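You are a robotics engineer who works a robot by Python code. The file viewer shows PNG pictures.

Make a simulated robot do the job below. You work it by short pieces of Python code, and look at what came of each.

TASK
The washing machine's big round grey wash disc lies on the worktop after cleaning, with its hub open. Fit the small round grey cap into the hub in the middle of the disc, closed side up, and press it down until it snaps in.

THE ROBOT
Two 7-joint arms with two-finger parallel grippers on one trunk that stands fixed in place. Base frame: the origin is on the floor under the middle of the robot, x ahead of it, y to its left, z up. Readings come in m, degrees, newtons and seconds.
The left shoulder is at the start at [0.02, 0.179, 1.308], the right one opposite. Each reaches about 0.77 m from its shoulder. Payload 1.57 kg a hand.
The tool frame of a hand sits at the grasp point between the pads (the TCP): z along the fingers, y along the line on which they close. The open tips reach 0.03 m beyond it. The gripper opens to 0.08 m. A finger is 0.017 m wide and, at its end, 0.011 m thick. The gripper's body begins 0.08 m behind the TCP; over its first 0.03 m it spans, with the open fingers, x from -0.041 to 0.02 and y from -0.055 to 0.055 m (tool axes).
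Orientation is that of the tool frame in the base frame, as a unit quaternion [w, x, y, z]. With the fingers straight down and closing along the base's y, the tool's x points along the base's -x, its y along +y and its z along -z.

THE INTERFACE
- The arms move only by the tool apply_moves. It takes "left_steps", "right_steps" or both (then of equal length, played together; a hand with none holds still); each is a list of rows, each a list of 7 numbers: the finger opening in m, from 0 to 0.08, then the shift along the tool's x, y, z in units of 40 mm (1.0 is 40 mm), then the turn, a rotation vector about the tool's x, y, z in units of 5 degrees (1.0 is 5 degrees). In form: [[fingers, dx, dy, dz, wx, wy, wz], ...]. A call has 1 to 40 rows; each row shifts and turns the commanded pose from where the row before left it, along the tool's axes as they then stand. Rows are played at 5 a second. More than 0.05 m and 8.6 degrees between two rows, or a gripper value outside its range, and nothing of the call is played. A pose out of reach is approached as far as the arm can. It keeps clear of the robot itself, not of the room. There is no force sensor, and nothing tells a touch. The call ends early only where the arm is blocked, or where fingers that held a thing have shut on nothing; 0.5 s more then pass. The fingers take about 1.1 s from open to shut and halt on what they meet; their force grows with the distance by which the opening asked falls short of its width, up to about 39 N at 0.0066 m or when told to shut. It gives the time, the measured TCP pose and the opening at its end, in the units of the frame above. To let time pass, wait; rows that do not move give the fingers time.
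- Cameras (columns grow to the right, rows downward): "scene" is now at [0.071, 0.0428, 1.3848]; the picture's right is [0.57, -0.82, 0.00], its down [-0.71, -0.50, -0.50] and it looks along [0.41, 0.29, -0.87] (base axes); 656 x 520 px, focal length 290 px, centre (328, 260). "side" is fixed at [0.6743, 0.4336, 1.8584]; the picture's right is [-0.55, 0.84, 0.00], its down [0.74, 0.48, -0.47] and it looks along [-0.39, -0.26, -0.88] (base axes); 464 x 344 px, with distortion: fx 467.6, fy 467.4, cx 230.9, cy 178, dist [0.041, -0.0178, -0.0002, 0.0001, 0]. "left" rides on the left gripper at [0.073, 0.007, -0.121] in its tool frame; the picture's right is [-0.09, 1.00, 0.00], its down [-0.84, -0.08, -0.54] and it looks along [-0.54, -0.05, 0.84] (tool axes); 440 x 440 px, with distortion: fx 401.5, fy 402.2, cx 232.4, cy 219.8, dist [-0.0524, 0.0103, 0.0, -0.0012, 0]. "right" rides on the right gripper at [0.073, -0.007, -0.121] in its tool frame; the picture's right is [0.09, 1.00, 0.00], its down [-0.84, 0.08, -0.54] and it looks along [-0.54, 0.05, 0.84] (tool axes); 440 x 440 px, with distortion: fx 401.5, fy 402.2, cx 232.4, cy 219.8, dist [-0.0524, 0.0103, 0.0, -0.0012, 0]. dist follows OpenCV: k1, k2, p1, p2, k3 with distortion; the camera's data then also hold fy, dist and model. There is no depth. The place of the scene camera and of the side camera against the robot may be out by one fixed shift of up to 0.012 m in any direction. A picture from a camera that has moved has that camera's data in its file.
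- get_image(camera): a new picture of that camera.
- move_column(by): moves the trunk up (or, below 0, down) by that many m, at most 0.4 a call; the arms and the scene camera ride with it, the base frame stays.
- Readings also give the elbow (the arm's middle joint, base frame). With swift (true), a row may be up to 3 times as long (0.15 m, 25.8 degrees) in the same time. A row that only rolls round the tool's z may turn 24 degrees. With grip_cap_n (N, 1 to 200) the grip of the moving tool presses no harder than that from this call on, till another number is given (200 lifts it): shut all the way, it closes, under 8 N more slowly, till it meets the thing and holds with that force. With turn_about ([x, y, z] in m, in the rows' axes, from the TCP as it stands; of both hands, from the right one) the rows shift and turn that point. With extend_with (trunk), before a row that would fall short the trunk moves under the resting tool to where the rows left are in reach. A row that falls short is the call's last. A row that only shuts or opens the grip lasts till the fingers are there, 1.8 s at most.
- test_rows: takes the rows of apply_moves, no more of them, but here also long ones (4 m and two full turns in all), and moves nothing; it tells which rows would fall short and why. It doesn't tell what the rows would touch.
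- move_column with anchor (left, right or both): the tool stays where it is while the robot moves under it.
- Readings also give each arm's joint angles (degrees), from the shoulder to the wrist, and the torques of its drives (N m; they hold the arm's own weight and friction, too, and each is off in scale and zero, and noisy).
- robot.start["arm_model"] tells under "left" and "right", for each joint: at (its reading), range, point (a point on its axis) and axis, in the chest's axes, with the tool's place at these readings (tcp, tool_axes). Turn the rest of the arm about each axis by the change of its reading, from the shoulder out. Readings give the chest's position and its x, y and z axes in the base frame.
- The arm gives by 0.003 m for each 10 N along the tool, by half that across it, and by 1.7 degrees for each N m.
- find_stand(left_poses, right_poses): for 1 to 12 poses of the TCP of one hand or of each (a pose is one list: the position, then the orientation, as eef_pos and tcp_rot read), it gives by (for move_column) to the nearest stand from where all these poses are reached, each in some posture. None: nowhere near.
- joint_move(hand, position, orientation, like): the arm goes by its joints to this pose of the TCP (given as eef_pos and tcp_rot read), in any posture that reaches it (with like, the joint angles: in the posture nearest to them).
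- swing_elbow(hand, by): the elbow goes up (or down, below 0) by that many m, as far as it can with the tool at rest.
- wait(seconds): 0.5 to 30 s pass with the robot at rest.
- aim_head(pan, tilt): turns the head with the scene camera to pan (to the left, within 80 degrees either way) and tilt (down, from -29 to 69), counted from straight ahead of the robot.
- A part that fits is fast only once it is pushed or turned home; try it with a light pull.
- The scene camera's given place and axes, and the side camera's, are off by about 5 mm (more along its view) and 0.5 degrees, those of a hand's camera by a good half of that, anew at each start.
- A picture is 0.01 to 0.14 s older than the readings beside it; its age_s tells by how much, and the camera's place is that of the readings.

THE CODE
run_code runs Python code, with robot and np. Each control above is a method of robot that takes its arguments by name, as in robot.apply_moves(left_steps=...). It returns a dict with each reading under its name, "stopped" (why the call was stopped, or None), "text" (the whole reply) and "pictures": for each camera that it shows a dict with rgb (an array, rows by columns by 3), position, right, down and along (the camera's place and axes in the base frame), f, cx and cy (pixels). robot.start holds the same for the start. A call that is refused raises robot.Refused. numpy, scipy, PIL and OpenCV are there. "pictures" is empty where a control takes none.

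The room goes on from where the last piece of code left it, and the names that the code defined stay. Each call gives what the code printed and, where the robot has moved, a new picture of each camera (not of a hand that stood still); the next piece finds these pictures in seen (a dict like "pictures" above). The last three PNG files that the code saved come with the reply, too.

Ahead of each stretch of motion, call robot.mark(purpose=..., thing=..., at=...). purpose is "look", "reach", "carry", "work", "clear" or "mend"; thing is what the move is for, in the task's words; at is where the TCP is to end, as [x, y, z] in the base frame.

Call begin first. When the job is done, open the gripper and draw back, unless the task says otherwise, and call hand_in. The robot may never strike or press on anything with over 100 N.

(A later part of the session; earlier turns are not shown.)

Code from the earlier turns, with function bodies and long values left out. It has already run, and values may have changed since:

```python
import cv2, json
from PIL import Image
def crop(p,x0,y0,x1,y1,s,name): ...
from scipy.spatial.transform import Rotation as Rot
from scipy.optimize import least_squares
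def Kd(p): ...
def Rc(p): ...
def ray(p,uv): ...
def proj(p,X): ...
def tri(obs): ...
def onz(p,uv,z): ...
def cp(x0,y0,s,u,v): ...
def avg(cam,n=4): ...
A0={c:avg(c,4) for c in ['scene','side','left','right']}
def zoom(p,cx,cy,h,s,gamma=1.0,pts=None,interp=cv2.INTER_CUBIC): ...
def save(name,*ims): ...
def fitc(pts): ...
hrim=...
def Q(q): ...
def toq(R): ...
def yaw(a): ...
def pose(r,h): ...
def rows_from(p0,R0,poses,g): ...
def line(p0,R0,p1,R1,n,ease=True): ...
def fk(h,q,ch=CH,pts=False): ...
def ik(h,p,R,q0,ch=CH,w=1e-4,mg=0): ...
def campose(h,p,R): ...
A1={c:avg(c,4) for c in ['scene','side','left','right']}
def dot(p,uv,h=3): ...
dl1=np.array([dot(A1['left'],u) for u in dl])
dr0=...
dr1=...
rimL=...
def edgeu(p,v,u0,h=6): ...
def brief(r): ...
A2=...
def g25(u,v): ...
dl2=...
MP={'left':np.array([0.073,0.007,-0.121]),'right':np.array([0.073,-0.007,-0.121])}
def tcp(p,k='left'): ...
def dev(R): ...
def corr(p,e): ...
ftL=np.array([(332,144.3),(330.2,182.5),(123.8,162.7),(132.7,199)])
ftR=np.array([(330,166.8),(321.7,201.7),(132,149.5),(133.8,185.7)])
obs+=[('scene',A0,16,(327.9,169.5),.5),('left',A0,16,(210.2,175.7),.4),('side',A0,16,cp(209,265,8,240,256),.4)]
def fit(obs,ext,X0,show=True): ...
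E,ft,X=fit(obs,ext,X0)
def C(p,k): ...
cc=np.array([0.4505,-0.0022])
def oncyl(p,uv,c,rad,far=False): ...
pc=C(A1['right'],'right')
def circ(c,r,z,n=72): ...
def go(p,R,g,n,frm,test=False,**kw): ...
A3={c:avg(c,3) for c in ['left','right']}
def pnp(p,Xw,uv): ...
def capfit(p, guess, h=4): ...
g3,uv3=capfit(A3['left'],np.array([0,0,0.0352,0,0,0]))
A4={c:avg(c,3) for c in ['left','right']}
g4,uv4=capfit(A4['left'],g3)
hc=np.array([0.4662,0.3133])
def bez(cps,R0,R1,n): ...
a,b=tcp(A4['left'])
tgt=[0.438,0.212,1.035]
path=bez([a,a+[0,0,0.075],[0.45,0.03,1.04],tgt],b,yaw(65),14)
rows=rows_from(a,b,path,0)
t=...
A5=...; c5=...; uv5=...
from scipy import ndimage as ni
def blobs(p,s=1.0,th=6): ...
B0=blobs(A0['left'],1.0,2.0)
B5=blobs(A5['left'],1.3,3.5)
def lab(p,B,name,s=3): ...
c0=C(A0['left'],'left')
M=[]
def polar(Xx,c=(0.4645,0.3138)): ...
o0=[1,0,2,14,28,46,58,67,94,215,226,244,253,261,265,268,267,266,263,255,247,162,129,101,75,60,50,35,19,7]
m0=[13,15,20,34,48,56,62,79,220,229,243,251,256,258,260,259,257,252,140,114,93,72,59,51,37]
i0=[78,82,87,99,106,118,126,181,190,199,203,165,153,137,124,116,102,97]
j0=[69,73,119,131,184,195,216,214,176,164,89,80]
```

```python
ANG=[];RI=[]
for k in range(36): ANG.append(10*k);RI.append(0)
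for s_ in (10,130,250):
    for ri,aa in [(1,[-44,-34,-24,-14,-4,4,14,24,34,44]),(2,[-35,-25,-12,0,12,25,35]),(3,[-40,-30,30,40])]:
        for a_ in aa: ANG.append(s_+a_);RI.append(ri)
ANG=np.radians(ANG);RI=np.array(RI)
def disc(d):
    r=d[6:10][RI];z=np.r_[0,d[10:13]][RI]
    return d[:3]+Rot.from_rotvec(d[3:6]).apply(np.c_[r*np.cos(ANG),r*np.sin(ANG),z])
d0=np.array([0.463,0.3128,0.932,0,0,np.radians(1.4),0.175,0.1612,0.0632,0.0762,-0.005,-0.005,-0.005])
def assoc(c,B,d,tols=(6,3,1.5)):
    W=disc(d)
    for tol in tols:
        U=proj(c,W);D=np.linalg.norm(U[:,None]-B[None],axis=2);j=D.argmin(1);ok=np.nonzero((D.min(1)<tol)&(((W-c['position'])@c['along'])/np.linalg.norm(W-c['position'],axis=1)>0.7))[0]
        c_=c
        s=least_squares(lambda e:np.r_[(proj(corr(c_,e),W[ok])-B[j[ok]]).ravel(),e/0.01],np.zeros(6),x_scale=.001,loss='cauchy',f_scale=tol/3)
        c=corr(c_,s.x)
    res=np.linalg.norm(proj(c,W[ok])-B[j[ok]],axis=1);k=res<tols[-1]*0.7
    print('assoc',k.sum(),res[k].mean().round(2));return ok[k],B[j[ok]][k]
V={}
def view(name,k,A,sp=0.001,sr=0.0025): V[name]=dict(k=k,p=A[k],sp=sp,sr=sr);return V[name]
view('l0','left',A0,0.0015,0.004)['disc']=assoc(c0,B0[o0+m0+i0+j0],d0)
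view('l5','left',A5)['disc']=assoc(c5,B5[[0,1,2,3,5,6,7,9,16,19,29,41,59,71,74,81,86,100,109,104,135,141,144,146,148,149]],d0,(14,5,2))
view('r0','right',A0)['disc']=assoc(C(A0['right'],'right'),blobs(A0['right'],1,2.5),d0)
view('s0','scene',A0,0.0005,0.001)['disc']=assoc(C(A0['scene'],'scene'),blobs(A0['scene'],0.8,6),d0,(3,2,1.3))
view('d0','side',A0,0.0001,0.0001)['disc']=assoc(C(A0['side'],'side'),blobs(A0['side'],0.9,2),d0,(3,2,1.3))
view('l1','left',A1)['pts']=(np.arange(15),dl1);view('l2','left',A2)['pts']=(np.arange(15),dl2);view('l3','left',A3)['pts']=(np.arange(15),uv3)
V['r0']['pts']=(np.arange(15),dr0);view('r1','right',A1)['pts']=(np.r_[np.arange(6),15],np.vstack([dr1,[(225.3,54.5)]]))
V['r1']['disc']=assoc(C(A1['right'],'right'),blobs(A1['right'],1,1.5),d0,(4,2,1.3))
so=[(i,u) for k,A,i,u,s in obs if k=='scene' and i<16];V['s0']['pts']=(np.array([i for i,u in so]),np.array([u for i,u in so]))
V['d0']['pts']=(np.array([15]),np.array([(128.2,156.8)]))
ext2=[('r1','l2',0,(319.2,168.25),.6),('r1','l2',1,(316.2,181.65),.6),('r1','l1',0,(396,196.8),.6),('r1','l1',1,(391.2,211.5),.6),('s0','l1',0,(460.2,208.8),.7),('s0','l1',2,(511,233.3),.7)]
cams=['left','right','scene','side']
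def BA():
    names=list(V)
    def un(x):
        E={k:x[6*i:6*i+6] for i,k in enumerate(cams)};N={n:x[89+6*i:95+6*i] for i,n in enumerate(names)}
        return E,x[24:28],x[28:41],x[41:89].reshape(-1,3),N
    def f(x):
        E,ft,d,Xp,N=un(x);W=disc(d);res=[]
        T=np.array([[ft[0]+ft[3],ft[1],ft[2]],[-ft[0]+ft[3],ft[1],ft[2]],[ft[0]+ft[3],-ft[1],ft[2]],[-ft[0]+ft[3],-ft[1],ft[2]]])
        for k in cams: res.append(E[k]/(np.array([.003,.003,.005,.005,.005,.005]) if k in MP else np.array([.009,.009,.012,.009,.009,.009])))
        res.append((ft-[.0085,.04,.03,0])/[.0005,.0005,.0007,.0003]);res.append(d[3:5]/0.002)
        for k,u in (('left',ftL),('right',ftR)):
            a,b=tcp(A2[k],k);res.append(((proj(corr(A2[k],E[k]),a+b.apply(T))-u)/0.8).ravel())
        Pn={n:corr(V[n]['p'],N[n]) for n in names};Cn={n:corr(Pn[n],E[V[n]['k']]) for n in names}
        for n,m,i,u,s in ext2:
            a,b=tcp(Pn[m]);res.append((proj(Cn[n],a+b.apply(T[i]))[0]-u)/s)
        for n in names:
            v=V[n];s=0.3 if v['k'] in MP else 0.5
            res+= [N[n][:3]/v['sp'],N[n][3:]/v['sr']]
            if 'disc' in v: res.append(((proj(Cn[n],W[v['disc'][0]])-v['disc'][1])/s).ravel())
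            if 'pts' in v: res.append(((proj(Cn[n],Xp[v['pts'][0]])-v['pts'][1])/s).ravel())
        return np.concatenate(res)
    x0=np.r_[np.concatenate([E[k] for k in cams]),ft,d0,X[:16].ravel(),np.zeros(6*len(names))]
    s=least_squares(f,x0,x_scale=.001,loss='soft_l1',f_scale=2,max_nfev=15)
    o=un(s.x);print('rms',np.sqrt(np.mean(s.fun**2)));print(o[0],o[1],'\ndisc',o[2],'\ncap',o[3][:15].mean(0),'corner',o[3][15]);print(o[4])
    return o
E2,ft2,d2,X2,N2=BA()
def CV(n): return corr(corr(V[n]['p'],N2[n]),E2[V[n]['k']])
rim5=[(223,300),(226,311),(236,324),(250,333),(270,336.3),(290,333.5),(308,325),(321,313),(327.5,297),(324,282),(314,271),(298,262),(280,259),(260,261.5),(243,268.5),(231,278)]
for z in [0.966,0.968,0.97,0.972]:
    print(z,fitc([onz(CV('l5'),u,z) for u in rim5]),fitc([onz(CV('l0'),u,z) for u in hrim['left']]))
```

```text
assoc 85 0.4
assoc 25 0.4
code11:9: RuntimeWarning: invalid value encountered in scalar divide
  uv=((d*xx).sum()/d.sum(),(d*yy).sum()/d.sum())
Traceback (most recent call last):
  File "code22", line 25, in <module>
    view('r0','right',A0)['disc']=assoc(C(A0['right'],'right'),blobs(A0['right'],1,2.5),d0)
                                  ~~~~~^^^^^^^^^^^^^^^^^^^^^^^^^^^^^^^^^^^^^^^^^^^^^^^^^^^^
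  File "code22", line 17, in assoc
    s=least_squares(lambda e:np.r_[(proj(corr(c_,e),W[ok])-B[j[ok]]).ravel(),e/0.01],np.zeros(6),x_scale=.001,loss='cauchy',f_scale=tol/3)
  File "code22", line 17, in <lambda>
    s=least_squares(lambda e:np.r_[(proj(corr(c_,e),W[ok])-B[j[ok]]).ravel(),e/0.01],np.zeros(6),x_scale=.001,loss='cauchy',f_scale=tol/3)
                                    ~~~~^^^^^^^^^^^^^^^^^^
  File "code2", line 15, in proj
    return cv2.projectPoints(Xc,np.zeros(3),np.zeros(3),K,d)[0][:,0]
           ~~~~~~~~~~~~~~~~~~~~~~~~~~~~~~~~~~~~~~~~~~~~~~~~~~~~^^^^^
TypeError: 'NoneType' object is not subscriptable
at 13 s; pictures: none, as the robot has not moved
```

```python
_b=blobs
def blobs2(*a):
    with np.errstate(all='ignore'): B=_b(*a)
    return B[np.isfinite(B).all(1)]
view('r0','right',A0)['disc']=assoc(C(A0['right'],'right'),blobs2(A0['right'],1,2.5),d0)
view('s0','scene',A0,0.0005,0.001)['disc']=assoc(C(A0['scene'],'scene'),blobs2(A0['scene'],0.8,6),d0,(3,2,1.3))
view('d0','side',A0,0.0001,0.0001)['disc']=assoc(C(A0['side'],'side'),blobs2(A0['side'],0.9,2),d0,(3,2,1.3))
view('l1','left',A1)['pts']=(np.arange(15),dl1);view('l2','left',A2)['pts']=(np.arange(15),dl2);view('l3','left',A3)['pts']=(np.arange(15),uv3)
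V['r0']['pts']=(np.arange(15),dr0);view('r1','right',A1)['pts']=(np.r_[np.arange(6),15],np.vstack([dr1,[(225.3,54.5)]]))
V['r1']['disc']=assoc(C(A1['right'],'right'),blobs2(A1['right'],1,1.5),d0,(4,2,1.3))
so=[(i,u) for k,A,i,u,s in obs if k=='scene' and i<16];V['s0']['pts']=(np.array([i for i,u in so]),np.array([u for i,u in so]))
V['d0']['pts']=(np.array([15]),np.array([(128.2,156.8)]))
ext2=[('r1','l2',0,(319.2,168.25),.6),('r1','l2',1,(316.2,181.65),.6),('r1','l1',0,(396,196.8),.6),('r1','l1',1,(391.2,211.5),.6),('s0','l1',0,(460.2,208.8),.7),('s0','l1',2,(511,233.3),.7)]
cams=['left','right','scene','side']
def BA():
    names=list(V)
    def un(x):
        E={k:x[6*i:6*i+6] for i,k in enumerate(cams)};N={n:x[89+6*i:95+6*i] for i,n in enumerate(names)}
        return E,x[24:28],x[28:41],x[41:89].reshape(-1,3),N
    def f(x):
        E,ft,d,Xp,N=un(x);W=disc(d);res=[]
        T=np.array([[ft[0]+ft[3],ft[1],ft[2]],[-ft[0]+ft[3],ft[1],ft[2]],[ft[0]+ft[3],-ft[1],ft[2]],[-ft[0]+ft[3],-ft[1],ft[2]]])
        for k in cams: res.append(E[k]/(np.array([.003,.003,.005,.005,.005,.005]) if k in MP else np.array([.009,.009,.012,.009,.009,.009])))
        res.append((ft-[.0085,.04,.03,0])/[.0005,.0005,.0007,.0003]);res.append(d[3:5]/0.002)
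        for k,u in (('left',ftL),('right',ftR)):
            a,b=tcp(A2[k],k);res.append(((proj(corr(A2[k],E[k]),a+b.apply(T))-u)/0.8).ravel())
        Pn={n:corr(V[n]['p'],N[n]) for n in names};Cn={n:corr(Pn[n],E[V[n]['k']]) for n in names}
        for n,m,i,u,s in ext2:
            a,b=tcp(Pn[m]);res.append((proj(Cn[n],a+b.apply(T[i]))[0]-u)/s)
        for n in names:
            v=V[n];s=0.3 if v['k'] in MP else 0.5
            res+= [N[n][:3]/v['sp'],N[n][3:]/v['sr']]
            if 'disc' in v: res.append(((proj(Cn[n],W[v['disc'][0]])-v['disc'][1])/s).ravel())
            if 'pts' in v: res.append(((proj(Cn[n],Xp[v['pts'][0]])-v['pts'][1])/s).ravel())
        return np.concatenate(res)
    x0=np.r_[np.concatenate([E[k] for k in cams]),ft,d0,X[:16].ravel(),np.zeros(6*len(names))]
    s=least_squares(f,x0,x_scale=.001,loss='soft_l1',f_scale=2,max_nfev=15)
    o=un(s.x);print('rms',np.sqrt(np.mean(s.fun**2)));print(o[0],o[1],'\ndisc',o[2],'\ncap',o[3][:15].mean(0),'corner',o[3][15]);print(o[4])
    return o
E2,ft2,d2,X2,N2=BA()
def CV(n): return corr(corr(V[n]['p'],N2[n]),E2[V[n]['k']])
rim5=[(223,300),(226,311),(236,324),(250,333),(270,336.3),(290,333.5),(308,325),(321,313),(327.5,297),(324,282),(314,271),(298,262),(280,259),(260,261.5),(243,268.5),(231,278)]
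for z in [0.966,0.968,0.97,0.972]:
    print(z,fitc([onz(CV('l5'),u,z) for u in rim5]),fitc([onz(CV('l0'),u,z) for u in hrim['left']]))
```

```text
assoc 12 0.38
assoc 57 0.42
assoc 65 0.34
assoc 6 0.44
rms 0.7799090550964451
{'left': array([ 0.0018, -0.001 ,  0.0073,  0.0046, -0.0031,  0.0003]), 'right': array([ 0.0025, -0.0019, -0.0021,  0.0019, -0.0082, -0.0019]), 'scene': array([ 0.0005,  0.0009, -0.0035,  0.0003,  0.0065, -0.0021]), 'side': array([-0.0008, -0.006 ,  0.0144,  0.0041,  0.0002, -0.0014])} [0.0083 0.0408 0.0306 0.0001] 
disc [ 0.4664  0.3149  0.928  -0.001  -0.0007  0.0218  0.1774  0.1631  0.0634  0.0765 -0.0042 -0.0027 -0.0031] 
cap [ 0.4505 -0.0016  0.9233] corner [ 0.3253 -0.0814  0.9098]
{'l0': array([-0.0015, -0.0018,  0.002 , -0.0019,  0.0024,  0.0016]), 'l5': array([-0.0003, -0.0019, -0.0003,  0.0002,  0.0017,  0.0004]), 'r0': array([ 0.0002,  0.0004, -0.0001, -0.0009,  0.002 , -0.0029]), 's0': array([-0.    ,  0.0001, -0.    ,  0.001 , -0.    ,  0.    ]), 'd0': array([ 0.,  0., -0., -0.,  0.,  0.]), 'l1': array([-0.0001, -0.0004,  0.0002,  0.0001, -0.0001,  0.0002]), 'l2': array([ 0.0006, -0.    ,  0.0002, -0.0002,  0.0005, -0.0006]), 'l3': array([-0.0007,  0.0003,  0.0008,  0.0001, -0.0007,  0.0004]), 'r1': array([ 0.0015,  0.0006, -0.0015,  0.0017, -0.0032,  0.0045])}
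0.966 [0.4668 0.3167 0.0324 0.0003] [0.4672 0.3152 0.0329 0.0003]
0.968 [0.4661 0.3149 0.0321 0.0003] [0.4662 0.3155 0.0327 0.0003]
0.97 [0.4654 0.3131 0.0317 0.0003] [0.4652 0.3157 0.0326 0.0002]
0.972 [0.4646 0.3113 0.0314 0.0003] [0.4641 0.3159 0.0324 0.0002]
at 13 s; pictures: none, as the robot has not moved
```

```python
a,b=tcp(A5['left']);tgt=np.array([0.4665,0.3155,1.015]);YW=yaw(57.5)
path=bez([a,[0.4665,0.3155,1.037],tgt],b,YW,7)
r6=robot.apply_moves(left_steps=rows_from(a,b,path,0));brief(r6)
A6={c:avg(c,4) for c in ['left','right','scene']}
E=E2;ft=ft2;d0=d2;X=X2
view('l6','left',A6)['disc']=assoc(C(A6['left'],'left'),blobs2(A6['left'],1.3,3.5),d0,(9,4,1.6))
E2,ft2,d2,X2,N2=BA()
c6=CV('l6')
save('a.png',zoom(c6,220,220,220,3,1,[proj(c6,disc(d2)[V['l6']['disc'][0]]),proj(c6,circ(d2[:2],0.0325,0.968))]))
```

```text
t 15.3 stopped None
  left_eef_pos [0.466, 0.3164, 1.0146]
  left_tcp_rot [-0.001, -0.48, 0.877, -0.002]
  left_opening 0.0631
  left_joint angles [65.5, 52.1, -67.4, 77.0, 75.2, -89.2, 79.4]
  left_joint torques [11.26, 2.74, 5.08, 0.67, 0.03, 0.06, -0.04]
  chest position [-0.0, -0.0008, 1.3078]
assoc 29 0.21
rms 0.6394886570402134
{'left': array([ 0.0014, -0.0013,  0.0065,  0.0005, -0.0006,  0.0032]), 'right': array([ 0.0028, -0.0015, -0.003 ,  0.0023, -0.01  ,  0.0002]), 'scene': array([-0.0002,  0.0034, -0.0042,  0.0073,  0.0061, -0.0005]), 'side': array([ 0.0005, -0.0045,  0.0102,  0.0052, -0.0001,  0.0005])} [ 0.0083  0.0409  0.0302 -0.    ] 
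disc [ 0.4675  0.3164  0.929   0.0022 -0.002   0.0199  0.1779  0.1636  0.0636  0.0767 -0.0042 -0.0027 -0.003 ] 
cap [ 0.4509 -0.0009  0.9235] corner [ 0.3247 -0.0805  0.9103]
{'l0': array([-0.0006, -0.0005,  0.001 ,  0.0007,  0.0019,  0.0021]), 'l5': array([-0.0001, -0.0008, -0.    ,  0.0004, -0.0008, -0.0006]), 'r0': array([ 0.0001,  0.0001, -0.0002, -0.0027,  0.0043, -0.0026]), 's0': array([-0.    ,  0.    , -0.    ,  0.0001,  0.0001, -0.    ]), 'd0': array([ 0., -0.,  0.,  0., -0.,  0.]), 'l1': array([-0.    , -0.    ,  0.0001,  0.0018,  0.0003,  0.0014]), 'l2': array([ 0.001 ,  0.0001,  0.0004, -0.0003,  0.001 ,  0.    ]), 'l3': array([-0.0001,  0.0004,  0.0011, -0.    , -0.0006,  0.0011]), 'r1': array([ 0.0027,  0.0007, -0.0023,  0.0023, -0.005 ,  0.0076]), 'l6': array([ 0.0005, -0.0005,  0.0005, -0.0012, -0.0003, -0.0006])}
at 15 s; pictures: scene, left, side, a.png
```

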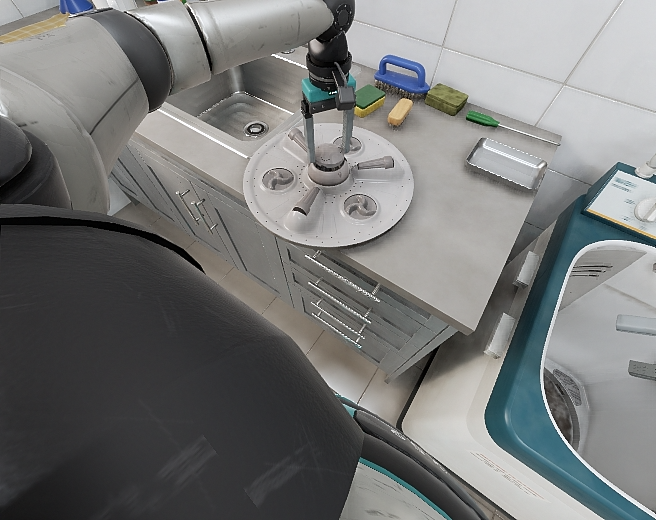

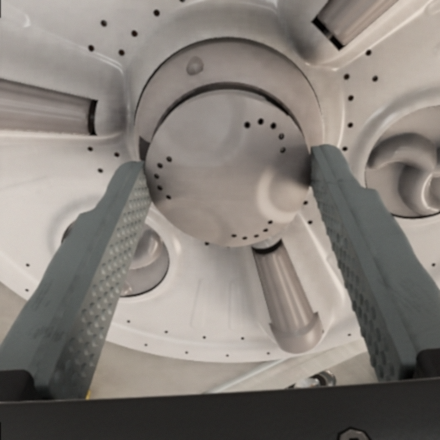

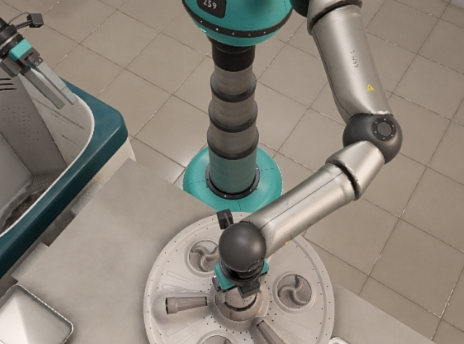

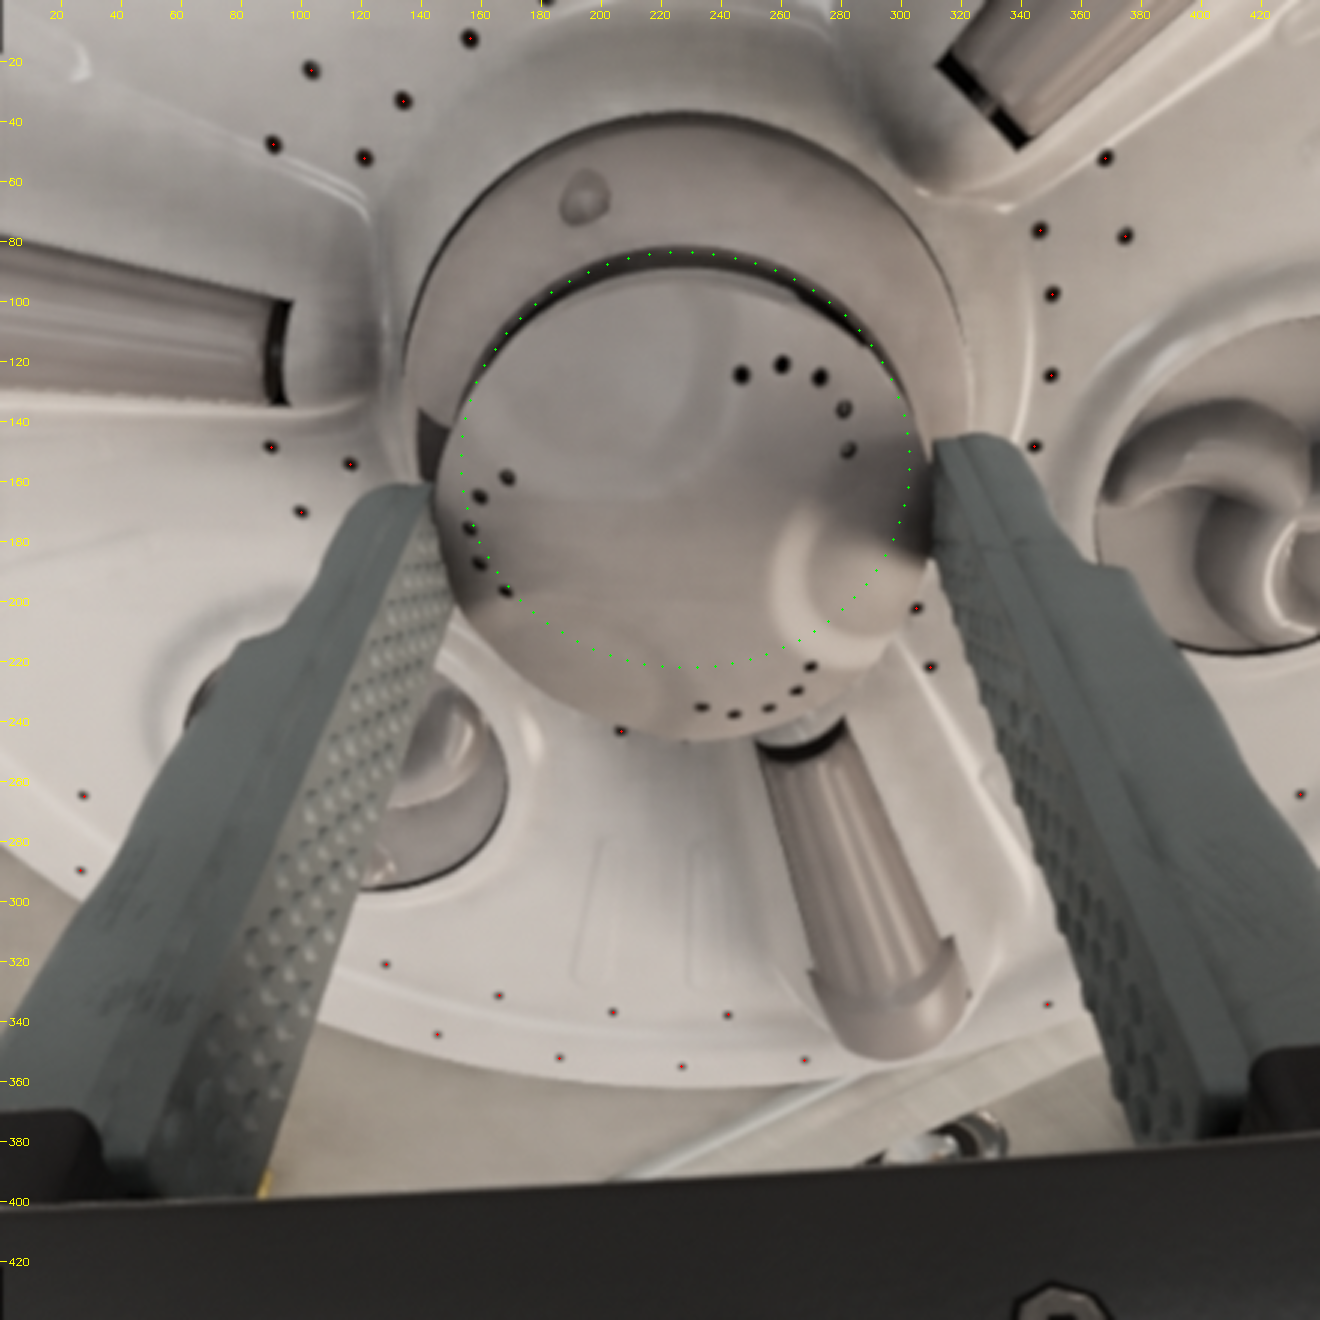

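```python
E=E2;X=X2;d0=d2;ft=ft2
zb=X[15,2]
print('rim',fitc([onz(CV('l1'),u,zb+0.009) for u in rimL]))
capc=np.r_[X[:15,:2].mean(0),zb];DOTS=X[:15]-capc
def capworld(c,x0,use=range(15),h=4):
    use=list(use)
    W=lambda x: x[:3]+(Rot.from_rotvec(x[3:])*Rot.from_euler('z',57.5,degrees=True)).apply(DOTS[use])
    uv=np.array([dot(c,dot(c,u,h+2),h) for u in proj(c,W(x0))])
    s=least_squares(lambda x:(proj(c,W(x))-uv).ravel(),x0,x_scale=.001,loss='soft_l1',f_scale=.15)
    print('cap base',s.x[:3],'tilt',np.degrees(s.x[3:]),'res',np.std(s.fun).round(2),'off hub mm',1000*(s.x[:2]-d2[:2]));return s.x,uv
w6,uv6=capworld(c6,np.array([0.467,0.316,0.98,0,0,0]))
print((uv6-uv4).round(1).tolist())
rim6=[(151,137),(156,122.5),(166,108),(180,95.5),(200,85.5),(226,81.2),(250,84),(272,94),(288,108),(298,123),(303,137)]
for z in [0.967,0.968,0.969,0.97]:
    print(z,fitc([onz(CV('l5'),u,z) for u in rim5]),fitc([onz(CV('l0'),u,z) for u in hrim['left']]),fitc([onz(c6,u,z) for u in rim6]))
print('ledge',[oncyl(CV('l5'),u,d2[:2],0.0325,True) for u in [(270,324),(250,321),(300,318),(270,336.3)]])
a,b=tcp(A6['left']);print(a,np.degrees((b*YW.inv()).as_rotvec()))
ims=[]
for n,k,cx,cy in [('s0','scene',328,158),('r1','right',425,142)]:
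    c=CV(n);c['rgb']=A6[k]['rgb']
    ims.append(zoom(c,cx,cy,30,12,0.8,[proj(c,circ(w6[:2],0.032,w6[2])),proj(c,circ(d2[:2],0.0325,0.9685))]))
save('a.png',*ims)
```

```text
rim [ 0.451  -0.0008  0.0325  0.0002]
cap base [0.466  0.3149 0.9806] tilt [-0.2872 -0.3272 -0.0373] res 0.18 off hub mm [-1.4935 -1.4682]
[[-0.0, 0.1], [-0.0, 0.0], [-0.0, 0.1], [0.2, 0.0], [-0.0, -0.1], [0.1, -0.1], [0.0, -0.0], [0.1, -0.0], [-0.1, 0.4], [0.5, 0.6], [-0.2, 0.2], [0.1, 0.0], [-0.0, 0.0], [-0.0, -0.0], [-0.1, -0.1]]
0.967 [0.4679 0.3181 0.0326 0.0004] [0.4683 0.3166 0.033  0.0003] [0.4683 0.3168 0.0342 0.0001]
0.968 [0.4675 0.3172 0.0324 0.0004] [0.4678 0.3167 0.0329 0.0003] [0.468  0.3165 0.034  0.0001]
0.969 [0.4672 0.3163 0.0323 0.0004] [0.4673 0.3168 0.0328 0.0002] [0.4677 0.3162 0.0338 0.0001]
0.97 [0.4668 0.3154 0.0321 0.0003] [0.4667 0.3169 0.0328 0.0002] [0.4674 0.3158 0.0336 0.0001]
ledge [(59, 0.9583), (34, 0.9585), (97, 0.9591), (58, 0.9691)]
[0.4665 0.3152 1.015 ] [-0.1963 -0.101  -0.1559]
at 15 s; pictures: a.png
```

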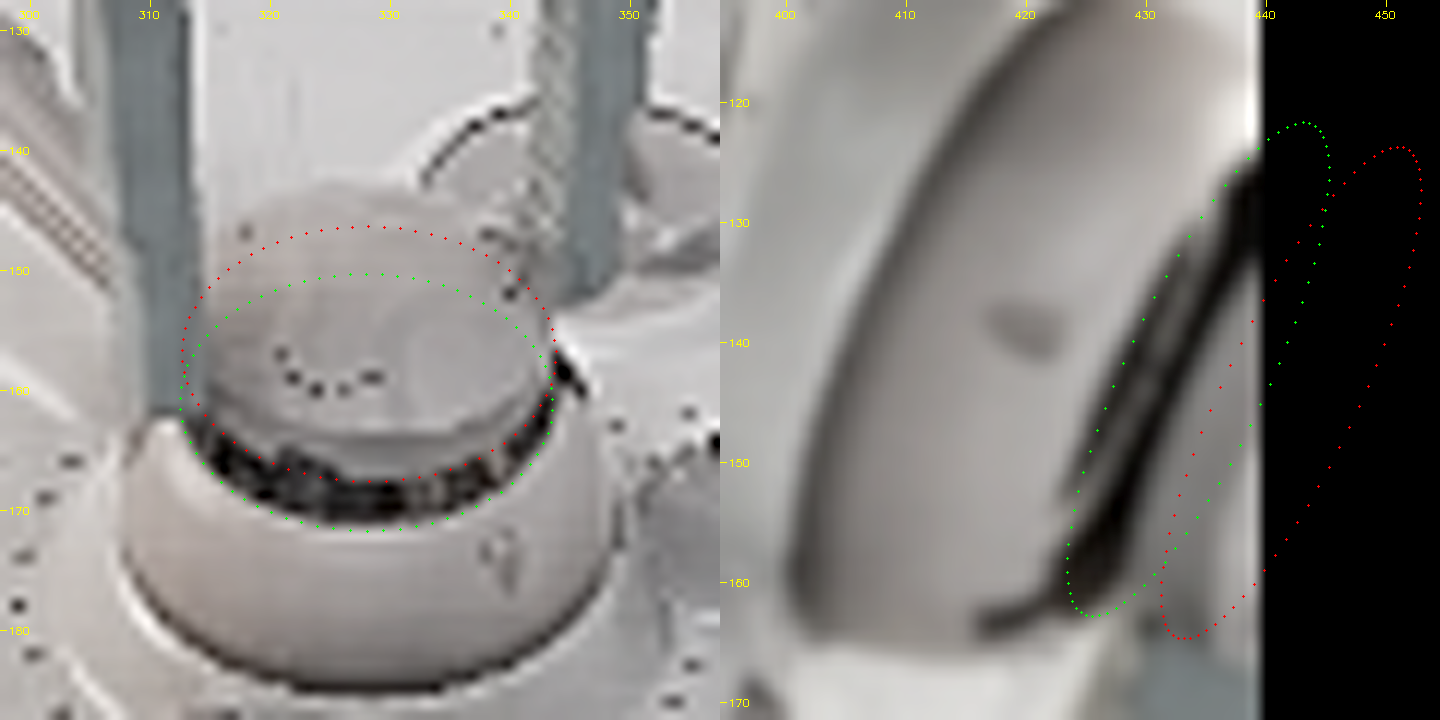

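```python
def step(dw,g,n,R=YW,rot=(0,0,0),**kw):
    rows=rows_from(np.zeros(3),R,line(np.zeros(3),R,np.array(dw),Rot.from_rotvec(np.radians(rot))*R,n,ease=n>2),g)
    r=robot.apply_moves(left_steps=rows,**kw);brief(r);return r
def locate(p):
    c=C(p,'left');i,u=assoc(c,blobs2(p,1.3,3.5),d2,(9,4,1.6))
    c2,e,s=pnp(c,disc(d2)[i],u);a,b=tcp(p)
    print('cam corr',e,'tcp',a,np.degrees((b*YW.inv()).as_rotvec()));return c2
r7=step([0.0015,0.0015,-0.0102],0,3,rot=(0.2,0.2,0))
A7={c:avg(c,3) for c in ['left','right','scene']}
c7=locate(A7['left']);w7,uv7=capworld(c7,w6+[0.0015,0.0015,-0.0102,0,0,0])
print((uv7-uv4).round(1).tolist())
save('a.png',zoom(c7,228,150,110,5))
```

```text
t 16.4 stopped None
  left_eef_pos [0.4678, 0.3188, 1.0043]
  left_tcp_rot [-0.002, -0.48, 0.877, 0.004]
  left_opening 0.0631
  left_joint angles [64.8, 51.0, -67.8, 75.1, 74.4, -88.4, 78.7]
  left_joint torques [11.19, 3.83, 5.32, 0.98, 0.08, 0.1, 0.01]
  chest position [0.0001, -0.0008, 1.3078]
assoc 30 0.18
cam corr [-0.0001 -0.0009 -0.0015 -0.0027 -0.001  -0.0005] tcp [0.4691 0.3173 1.0029] [ 0.1769  0.3146 -0.0896]
cap base [0.4681 0.316  0.97  ] tilt [ 0.2812 -0.061   0.0067] res 0.12 off hub mm [ 0.6106 -0.3835]
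[[-0.0, 0.0], [-0.0, -0.1], [-0.0, 0.1], [0.2, -0.2], [-0.0, -0.1], [0.0, -0.1], [0.0, -0.0], [0.0, -0.0], [-0.1, 0.1], [-0.0, 0.1], [-0.1, 0.2], [0.1, 0.0], [0.0, 0.0], [-0.0, -0.0], [-0.1, -0.1]]
at 16 s; pictures: scene, left, side, a.png
```

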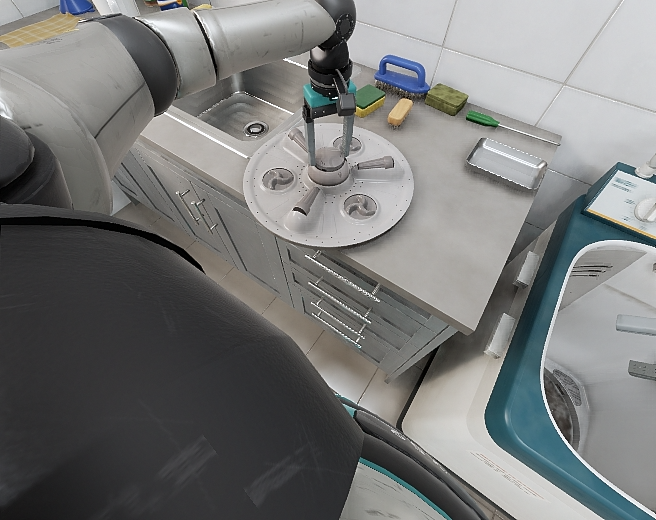

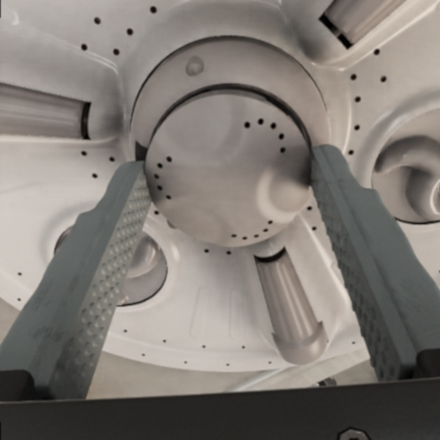

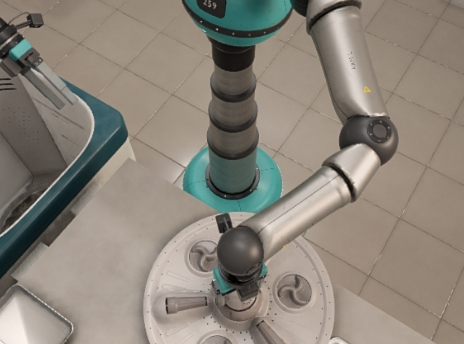

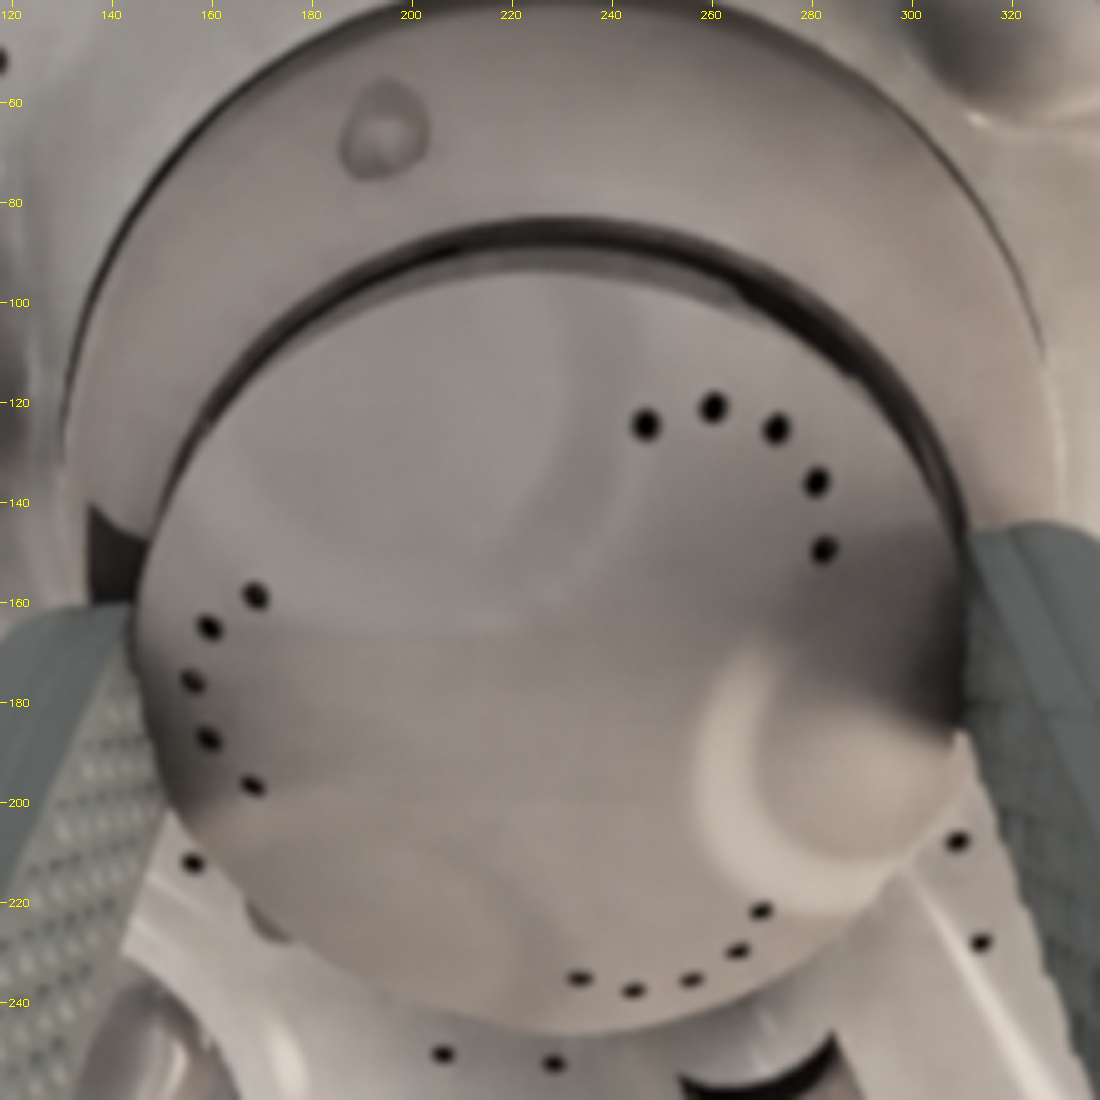

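```python
rows=rows_from(np.zeros(3),YW,[(np.array([-0.0006,0.0003,-0.0008]),YW),(np.array([-0.0006,0.0003,-0.003]),YW),(np.array([-0.0006,0.0003,-0.005]),YW)],0)
r8=robot.apply_moves(left_steps=rows);brief(r8)
A8={c:avg(c,3) for c in ['left','right','scene']}
c8=locate(A8['left']);w8,uv8=capworld(c8,w7+[-0.0006,0.0003,-0.005,0,0,0])
print((uv8-uv4).round(1).tolist())
save('a.png',zoom(c8,228,150,110,4),zoom(A8['scene'],328,160,22,20))
```

```text
t 17.5 stopped None
  left_eef_pos [0.4666, 0.3179, 0.999]
  left_tcp_rot [-0.001, -0.48, 0.877, 0.002]
  left_opening 0.0631
  left_joint angles [64.2, 51.1, -67.8, 75.1, 74.2, -87.6, 78.6]
  left_joint torques [10.48, 3.36, 4.69, 0.97, 0.07, 0.11, 0.05]
  chest position [-0.0003, -0.0009, 1.3078]
assoc 30 0.19
cam corr [ 0.0007 -0.001  -0.0006 -0.0023 -0.0036 -0.0013] tcp [0.4681 0.3175 0.9995] [ 0.183   0.2117 -0.051 ]
cap base [0.4672 0.3166 0.9658] tilt [ 0.2131 -0.2229  0.0034] res 0.12 off hub mm [-0.2988  0.2211]
[[-0.0, -0.1], [-0.0, -0.1], [0.0, 0.0], [0.2, -0.2], [-0.0, -0.1], [0.1, -0.1], [0.0, -0.0], [0.0, -0.0], [-0.1, 0.1], [-0.0, 0.2], [-0.1, 0.3], [0.1, 0.0], [0.0, 0.0], [-0.0, -0.0], [-0.1, -0.1]]
at 17 s; pictures: scene, left, side, a.png
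```

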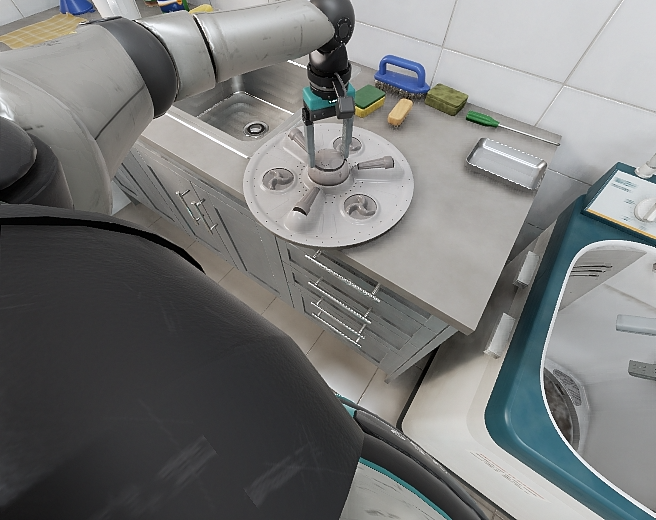

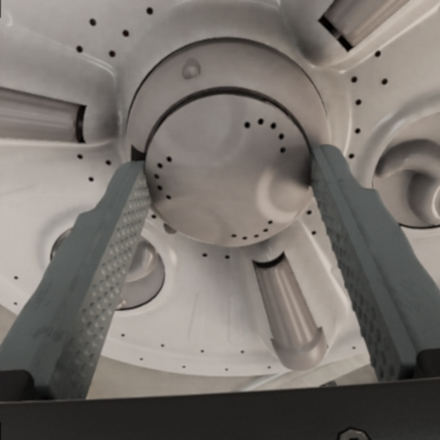

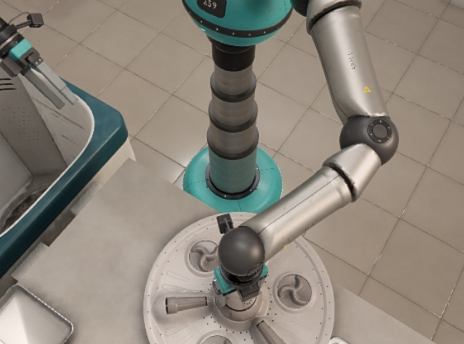

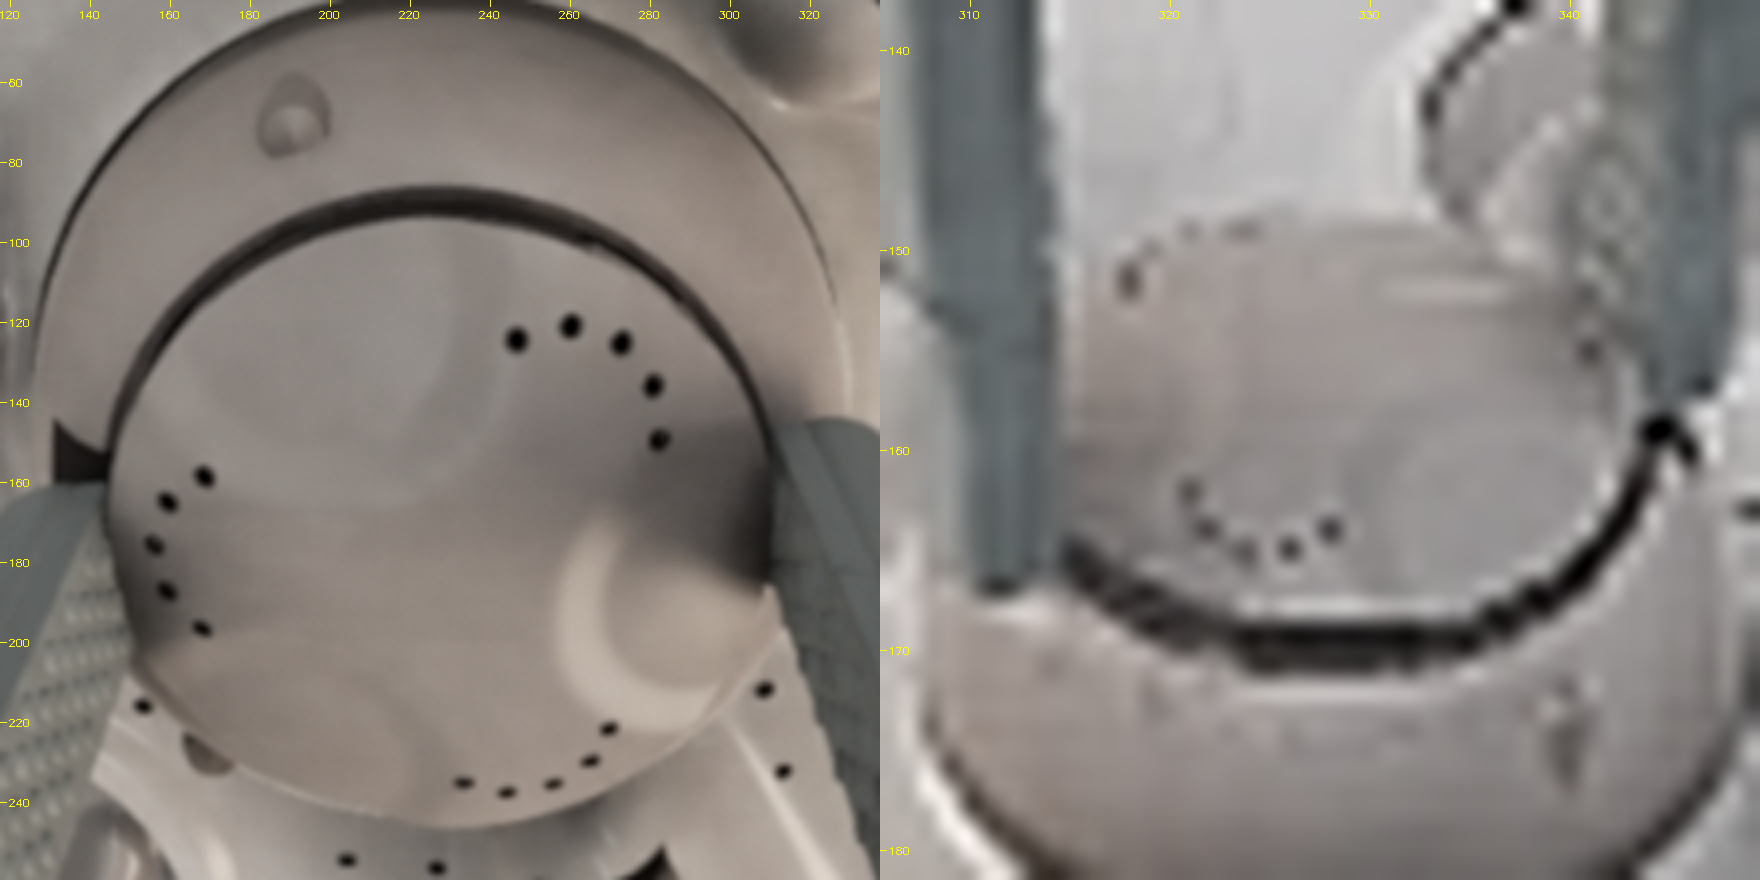

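```python
robot.mark(purpose="clear",thing="small round grey cap, set in the hub",at=[0.4675,0.3165,1.023])
r9=robot.apply_moves(left_steps=[[0.072,0,0,0,0,0,0],[0.072,0,0,-0.25,0,0,0],[0.072,0,0,-0.35,0,0,0]]);brief(r9)
A9={c:avg(c,3) for c in ['left','right','scene']}
c9=locate(A9['left'])
def capsearch(c,w,use=range(15)):
    g=ni.gaussian_filter(c['rgb'].astype(float).mean(2),1.5);best=None
    for dz in np.arange(-0.012,0.004,0.0005):
        x=w+[0,0,dz,0,0,0];U=proj(c,x[:3]+(Rot.from_rotvec(x[3:])*Rot.from_euler('z',57.5,degrees=True)).apply(DOTS[list(use)]))
        s=ni.map_coordinates(g,[U[:,1],U[:,0]],order=1).sum()
        if best is None or s<best[0]: best=(s,x)
    return capworld(c,best[1],use)
w9,uv9=capsearch(c9,w8)
save('a.png',zoom(c9,228,130,110,4,1,[uv9]),zoom(A9['scene'],328,160,22,20))
```

```text
t 18.7 stopped None
  left_eef_pos [0.4659, 0.3197, 1.0221]
  left_tcp_rot [0.0, -0.481, 0.877, 0.0]
  left_opening 0.0722
  left_joint angles [66.2, 52.0, -66.7, 77.0, 75.0, -90.8, 79.4]
  left_joint torques [11.72, 2.67, 5.24, 0.53, 0.06, -0.04, -0.03]
  chest position [0.0001, -0.0008, 1.3078]
assoc 36 0.21
cam corr [ 0.0003  0.0004 -0.0003 -0.0015  0.0001 -0.0015] tcp [0.4672 0.3163 1.0227] [ 0.0754  0.0405 -0.1317]
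cap base [0.4675 0.3167 0.9584] tilt [ 0.077  -0.3995  0.1383] res 0.07 off hub mm [-0.0167  0.347 ]
at 19 s; pictures: scene, left, side, a.png
```

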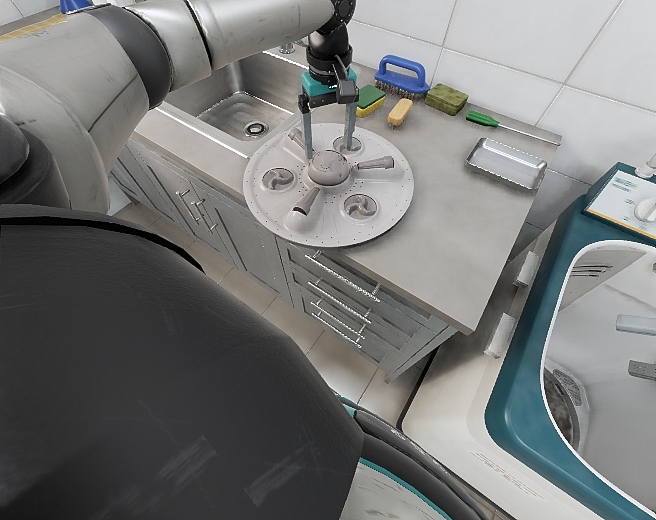

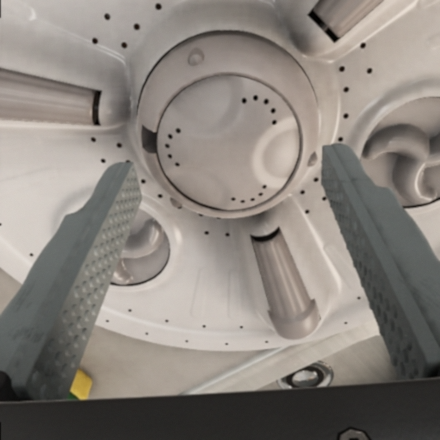

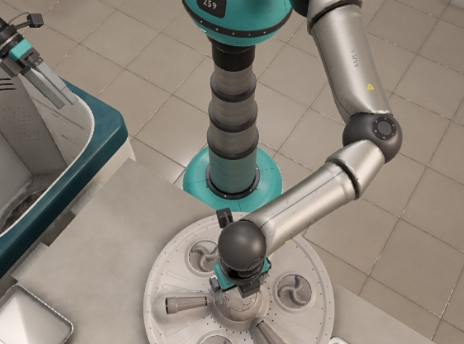

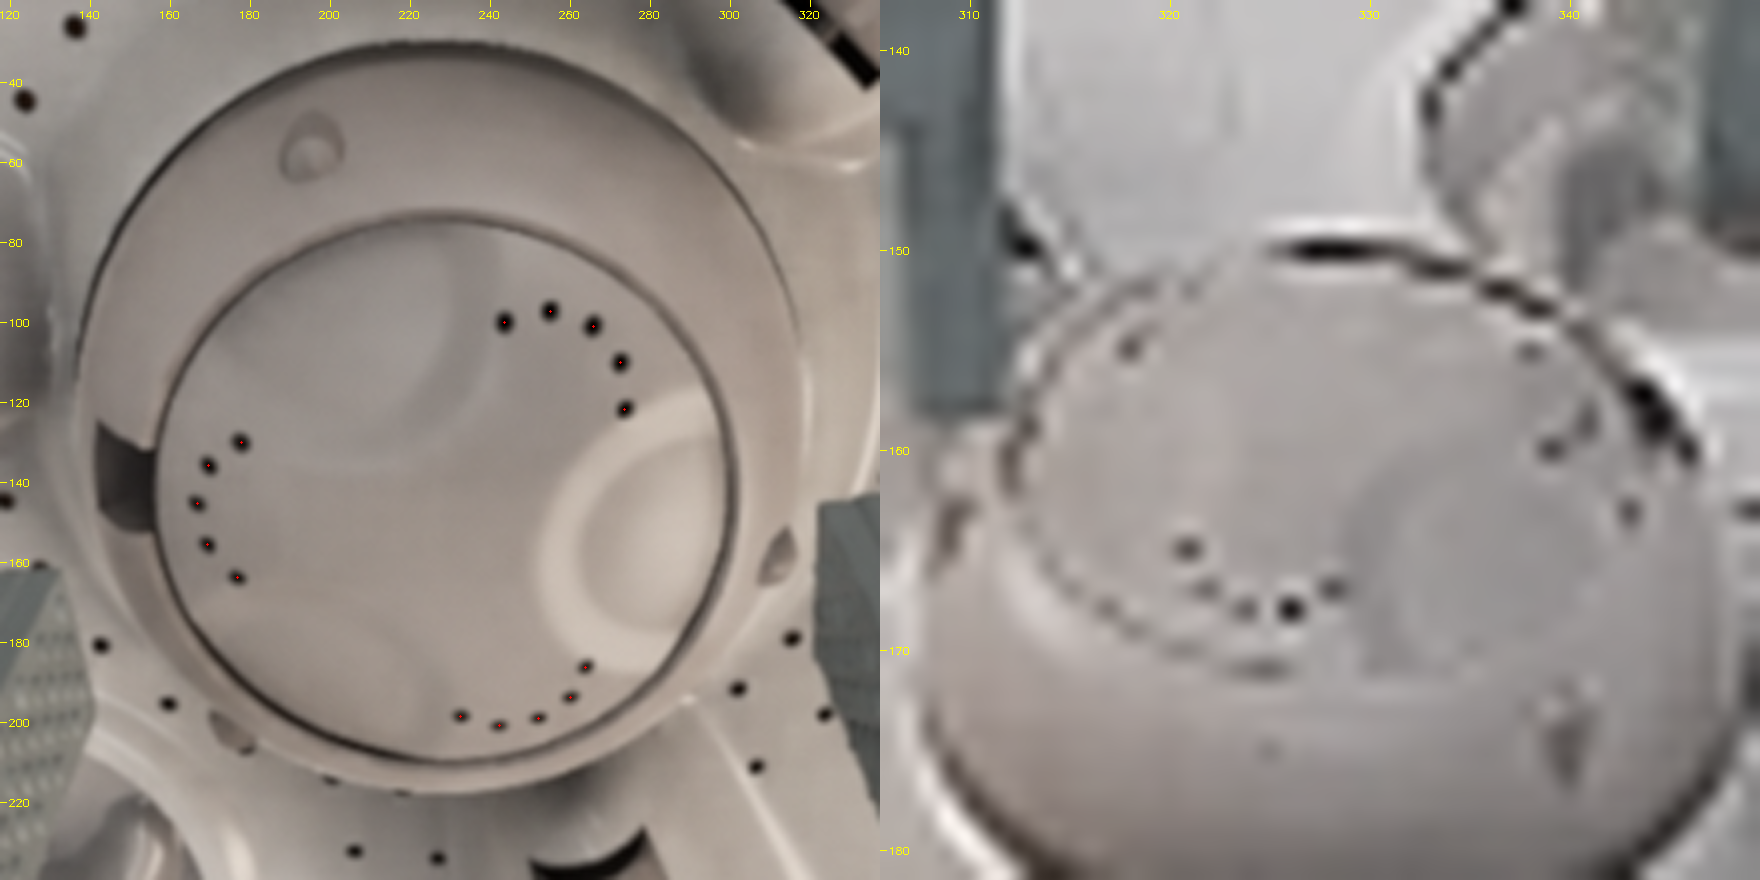

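```python
robot.mark(purpose="work",thing="press the small round grey cap down until it snaps into the hub",at=[0.4675,0.3165,1.004])
rows=[[0,0,0,d/40,0,0,0] for d in [2,2,2,2,2,2,3,3,3,3,3,2,1,0,0]]
r10=robot.apply_moves(left_steps=rows);print(r10['text'])
A10={c:avg(c,3) for c in ['left','right','scene']}
c10=locate(A10['left']);w10,uv10=capsearch(c10,w9,range(10))
def force(r,r0):
    q=np.array(r['left_joint angles']);p,_=fk('left',q);J=np.array([(fk('left',q+np.eye(7)[i]*0.01)[0]-p)/np.radians(0.01) for i in range(7)])
    return np.linalg.lstsq(J,np.array(r['left_joint torques'])-np.array(r0['left_joint torques']),rcond=None)[0]
print('force',force(r10,r7))
save('a.png',zoom(c10,228,150,110,4,1,[uv10]),zoom(A10['scene'],328,160,22,20))
```

```text
t: 22.5
left_eef_pos: [0.4671, 0.3193, 1.0058]
left_tcp_rot: [0.002, -0.481, 0.877, 0.001]
left_opening: 0.0209
left_joint angles: [64.3, 51.1, -66.7, 75.3, 73.8, -88.5, 78.5]
left_joint torques: [1.62, 0.35, -0.73, -0.48, 0.23, 0.97, -0.14]
left_elbow: [0.2091, 0.3888, 1.2266]
right_eef_pos: [0.3391, -0.2211, 1.0589]
right_tcp_rot: [0.003, 0.002, 0.924, 0.383]
right_opening: 0.0799
right_joint angles: [44.3, 78.0, -57.2, 105.4, -57.4, 65.0, -167.8]
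right_joint torques: [7.79, 6.35, 5.89, 0.09, 0.52, -0.15, -0.08]
right_elbow: [0.0897, -0.4591, 1.2547]
left joints allow a turn about the tool's z of: [250.0, -90.0]
trunk travel left (down, up): [-0.361, 0.209]
chest position: [-0.0017, -0.0006, 1.3066]
chest axes: [[1.0, 0.0, 0.0018], [0.0, 1.0, 0.0008], [-0.0018, -0.0008, 1.0]]
head pan, tilt: [35.0, 60.0]
assoc 37 0.2
cam corr [ 0.0009 -0.0007 -0.0002 -0.001  -0.0013 -0.    ] tcp [0.4681 0.317  1.0066] [ 0.0715 -0.4189  0.0446]
cap base [0.4675 0.3168 0.9584] tilt [ 0.1731 -0.5317  0.1706] res 2.81 off hub mm [0.0072 0.4356]
force [  4.5109  -2.3192 -24.9112]
at 24 s; pictures: scene, left, side, a.png
```

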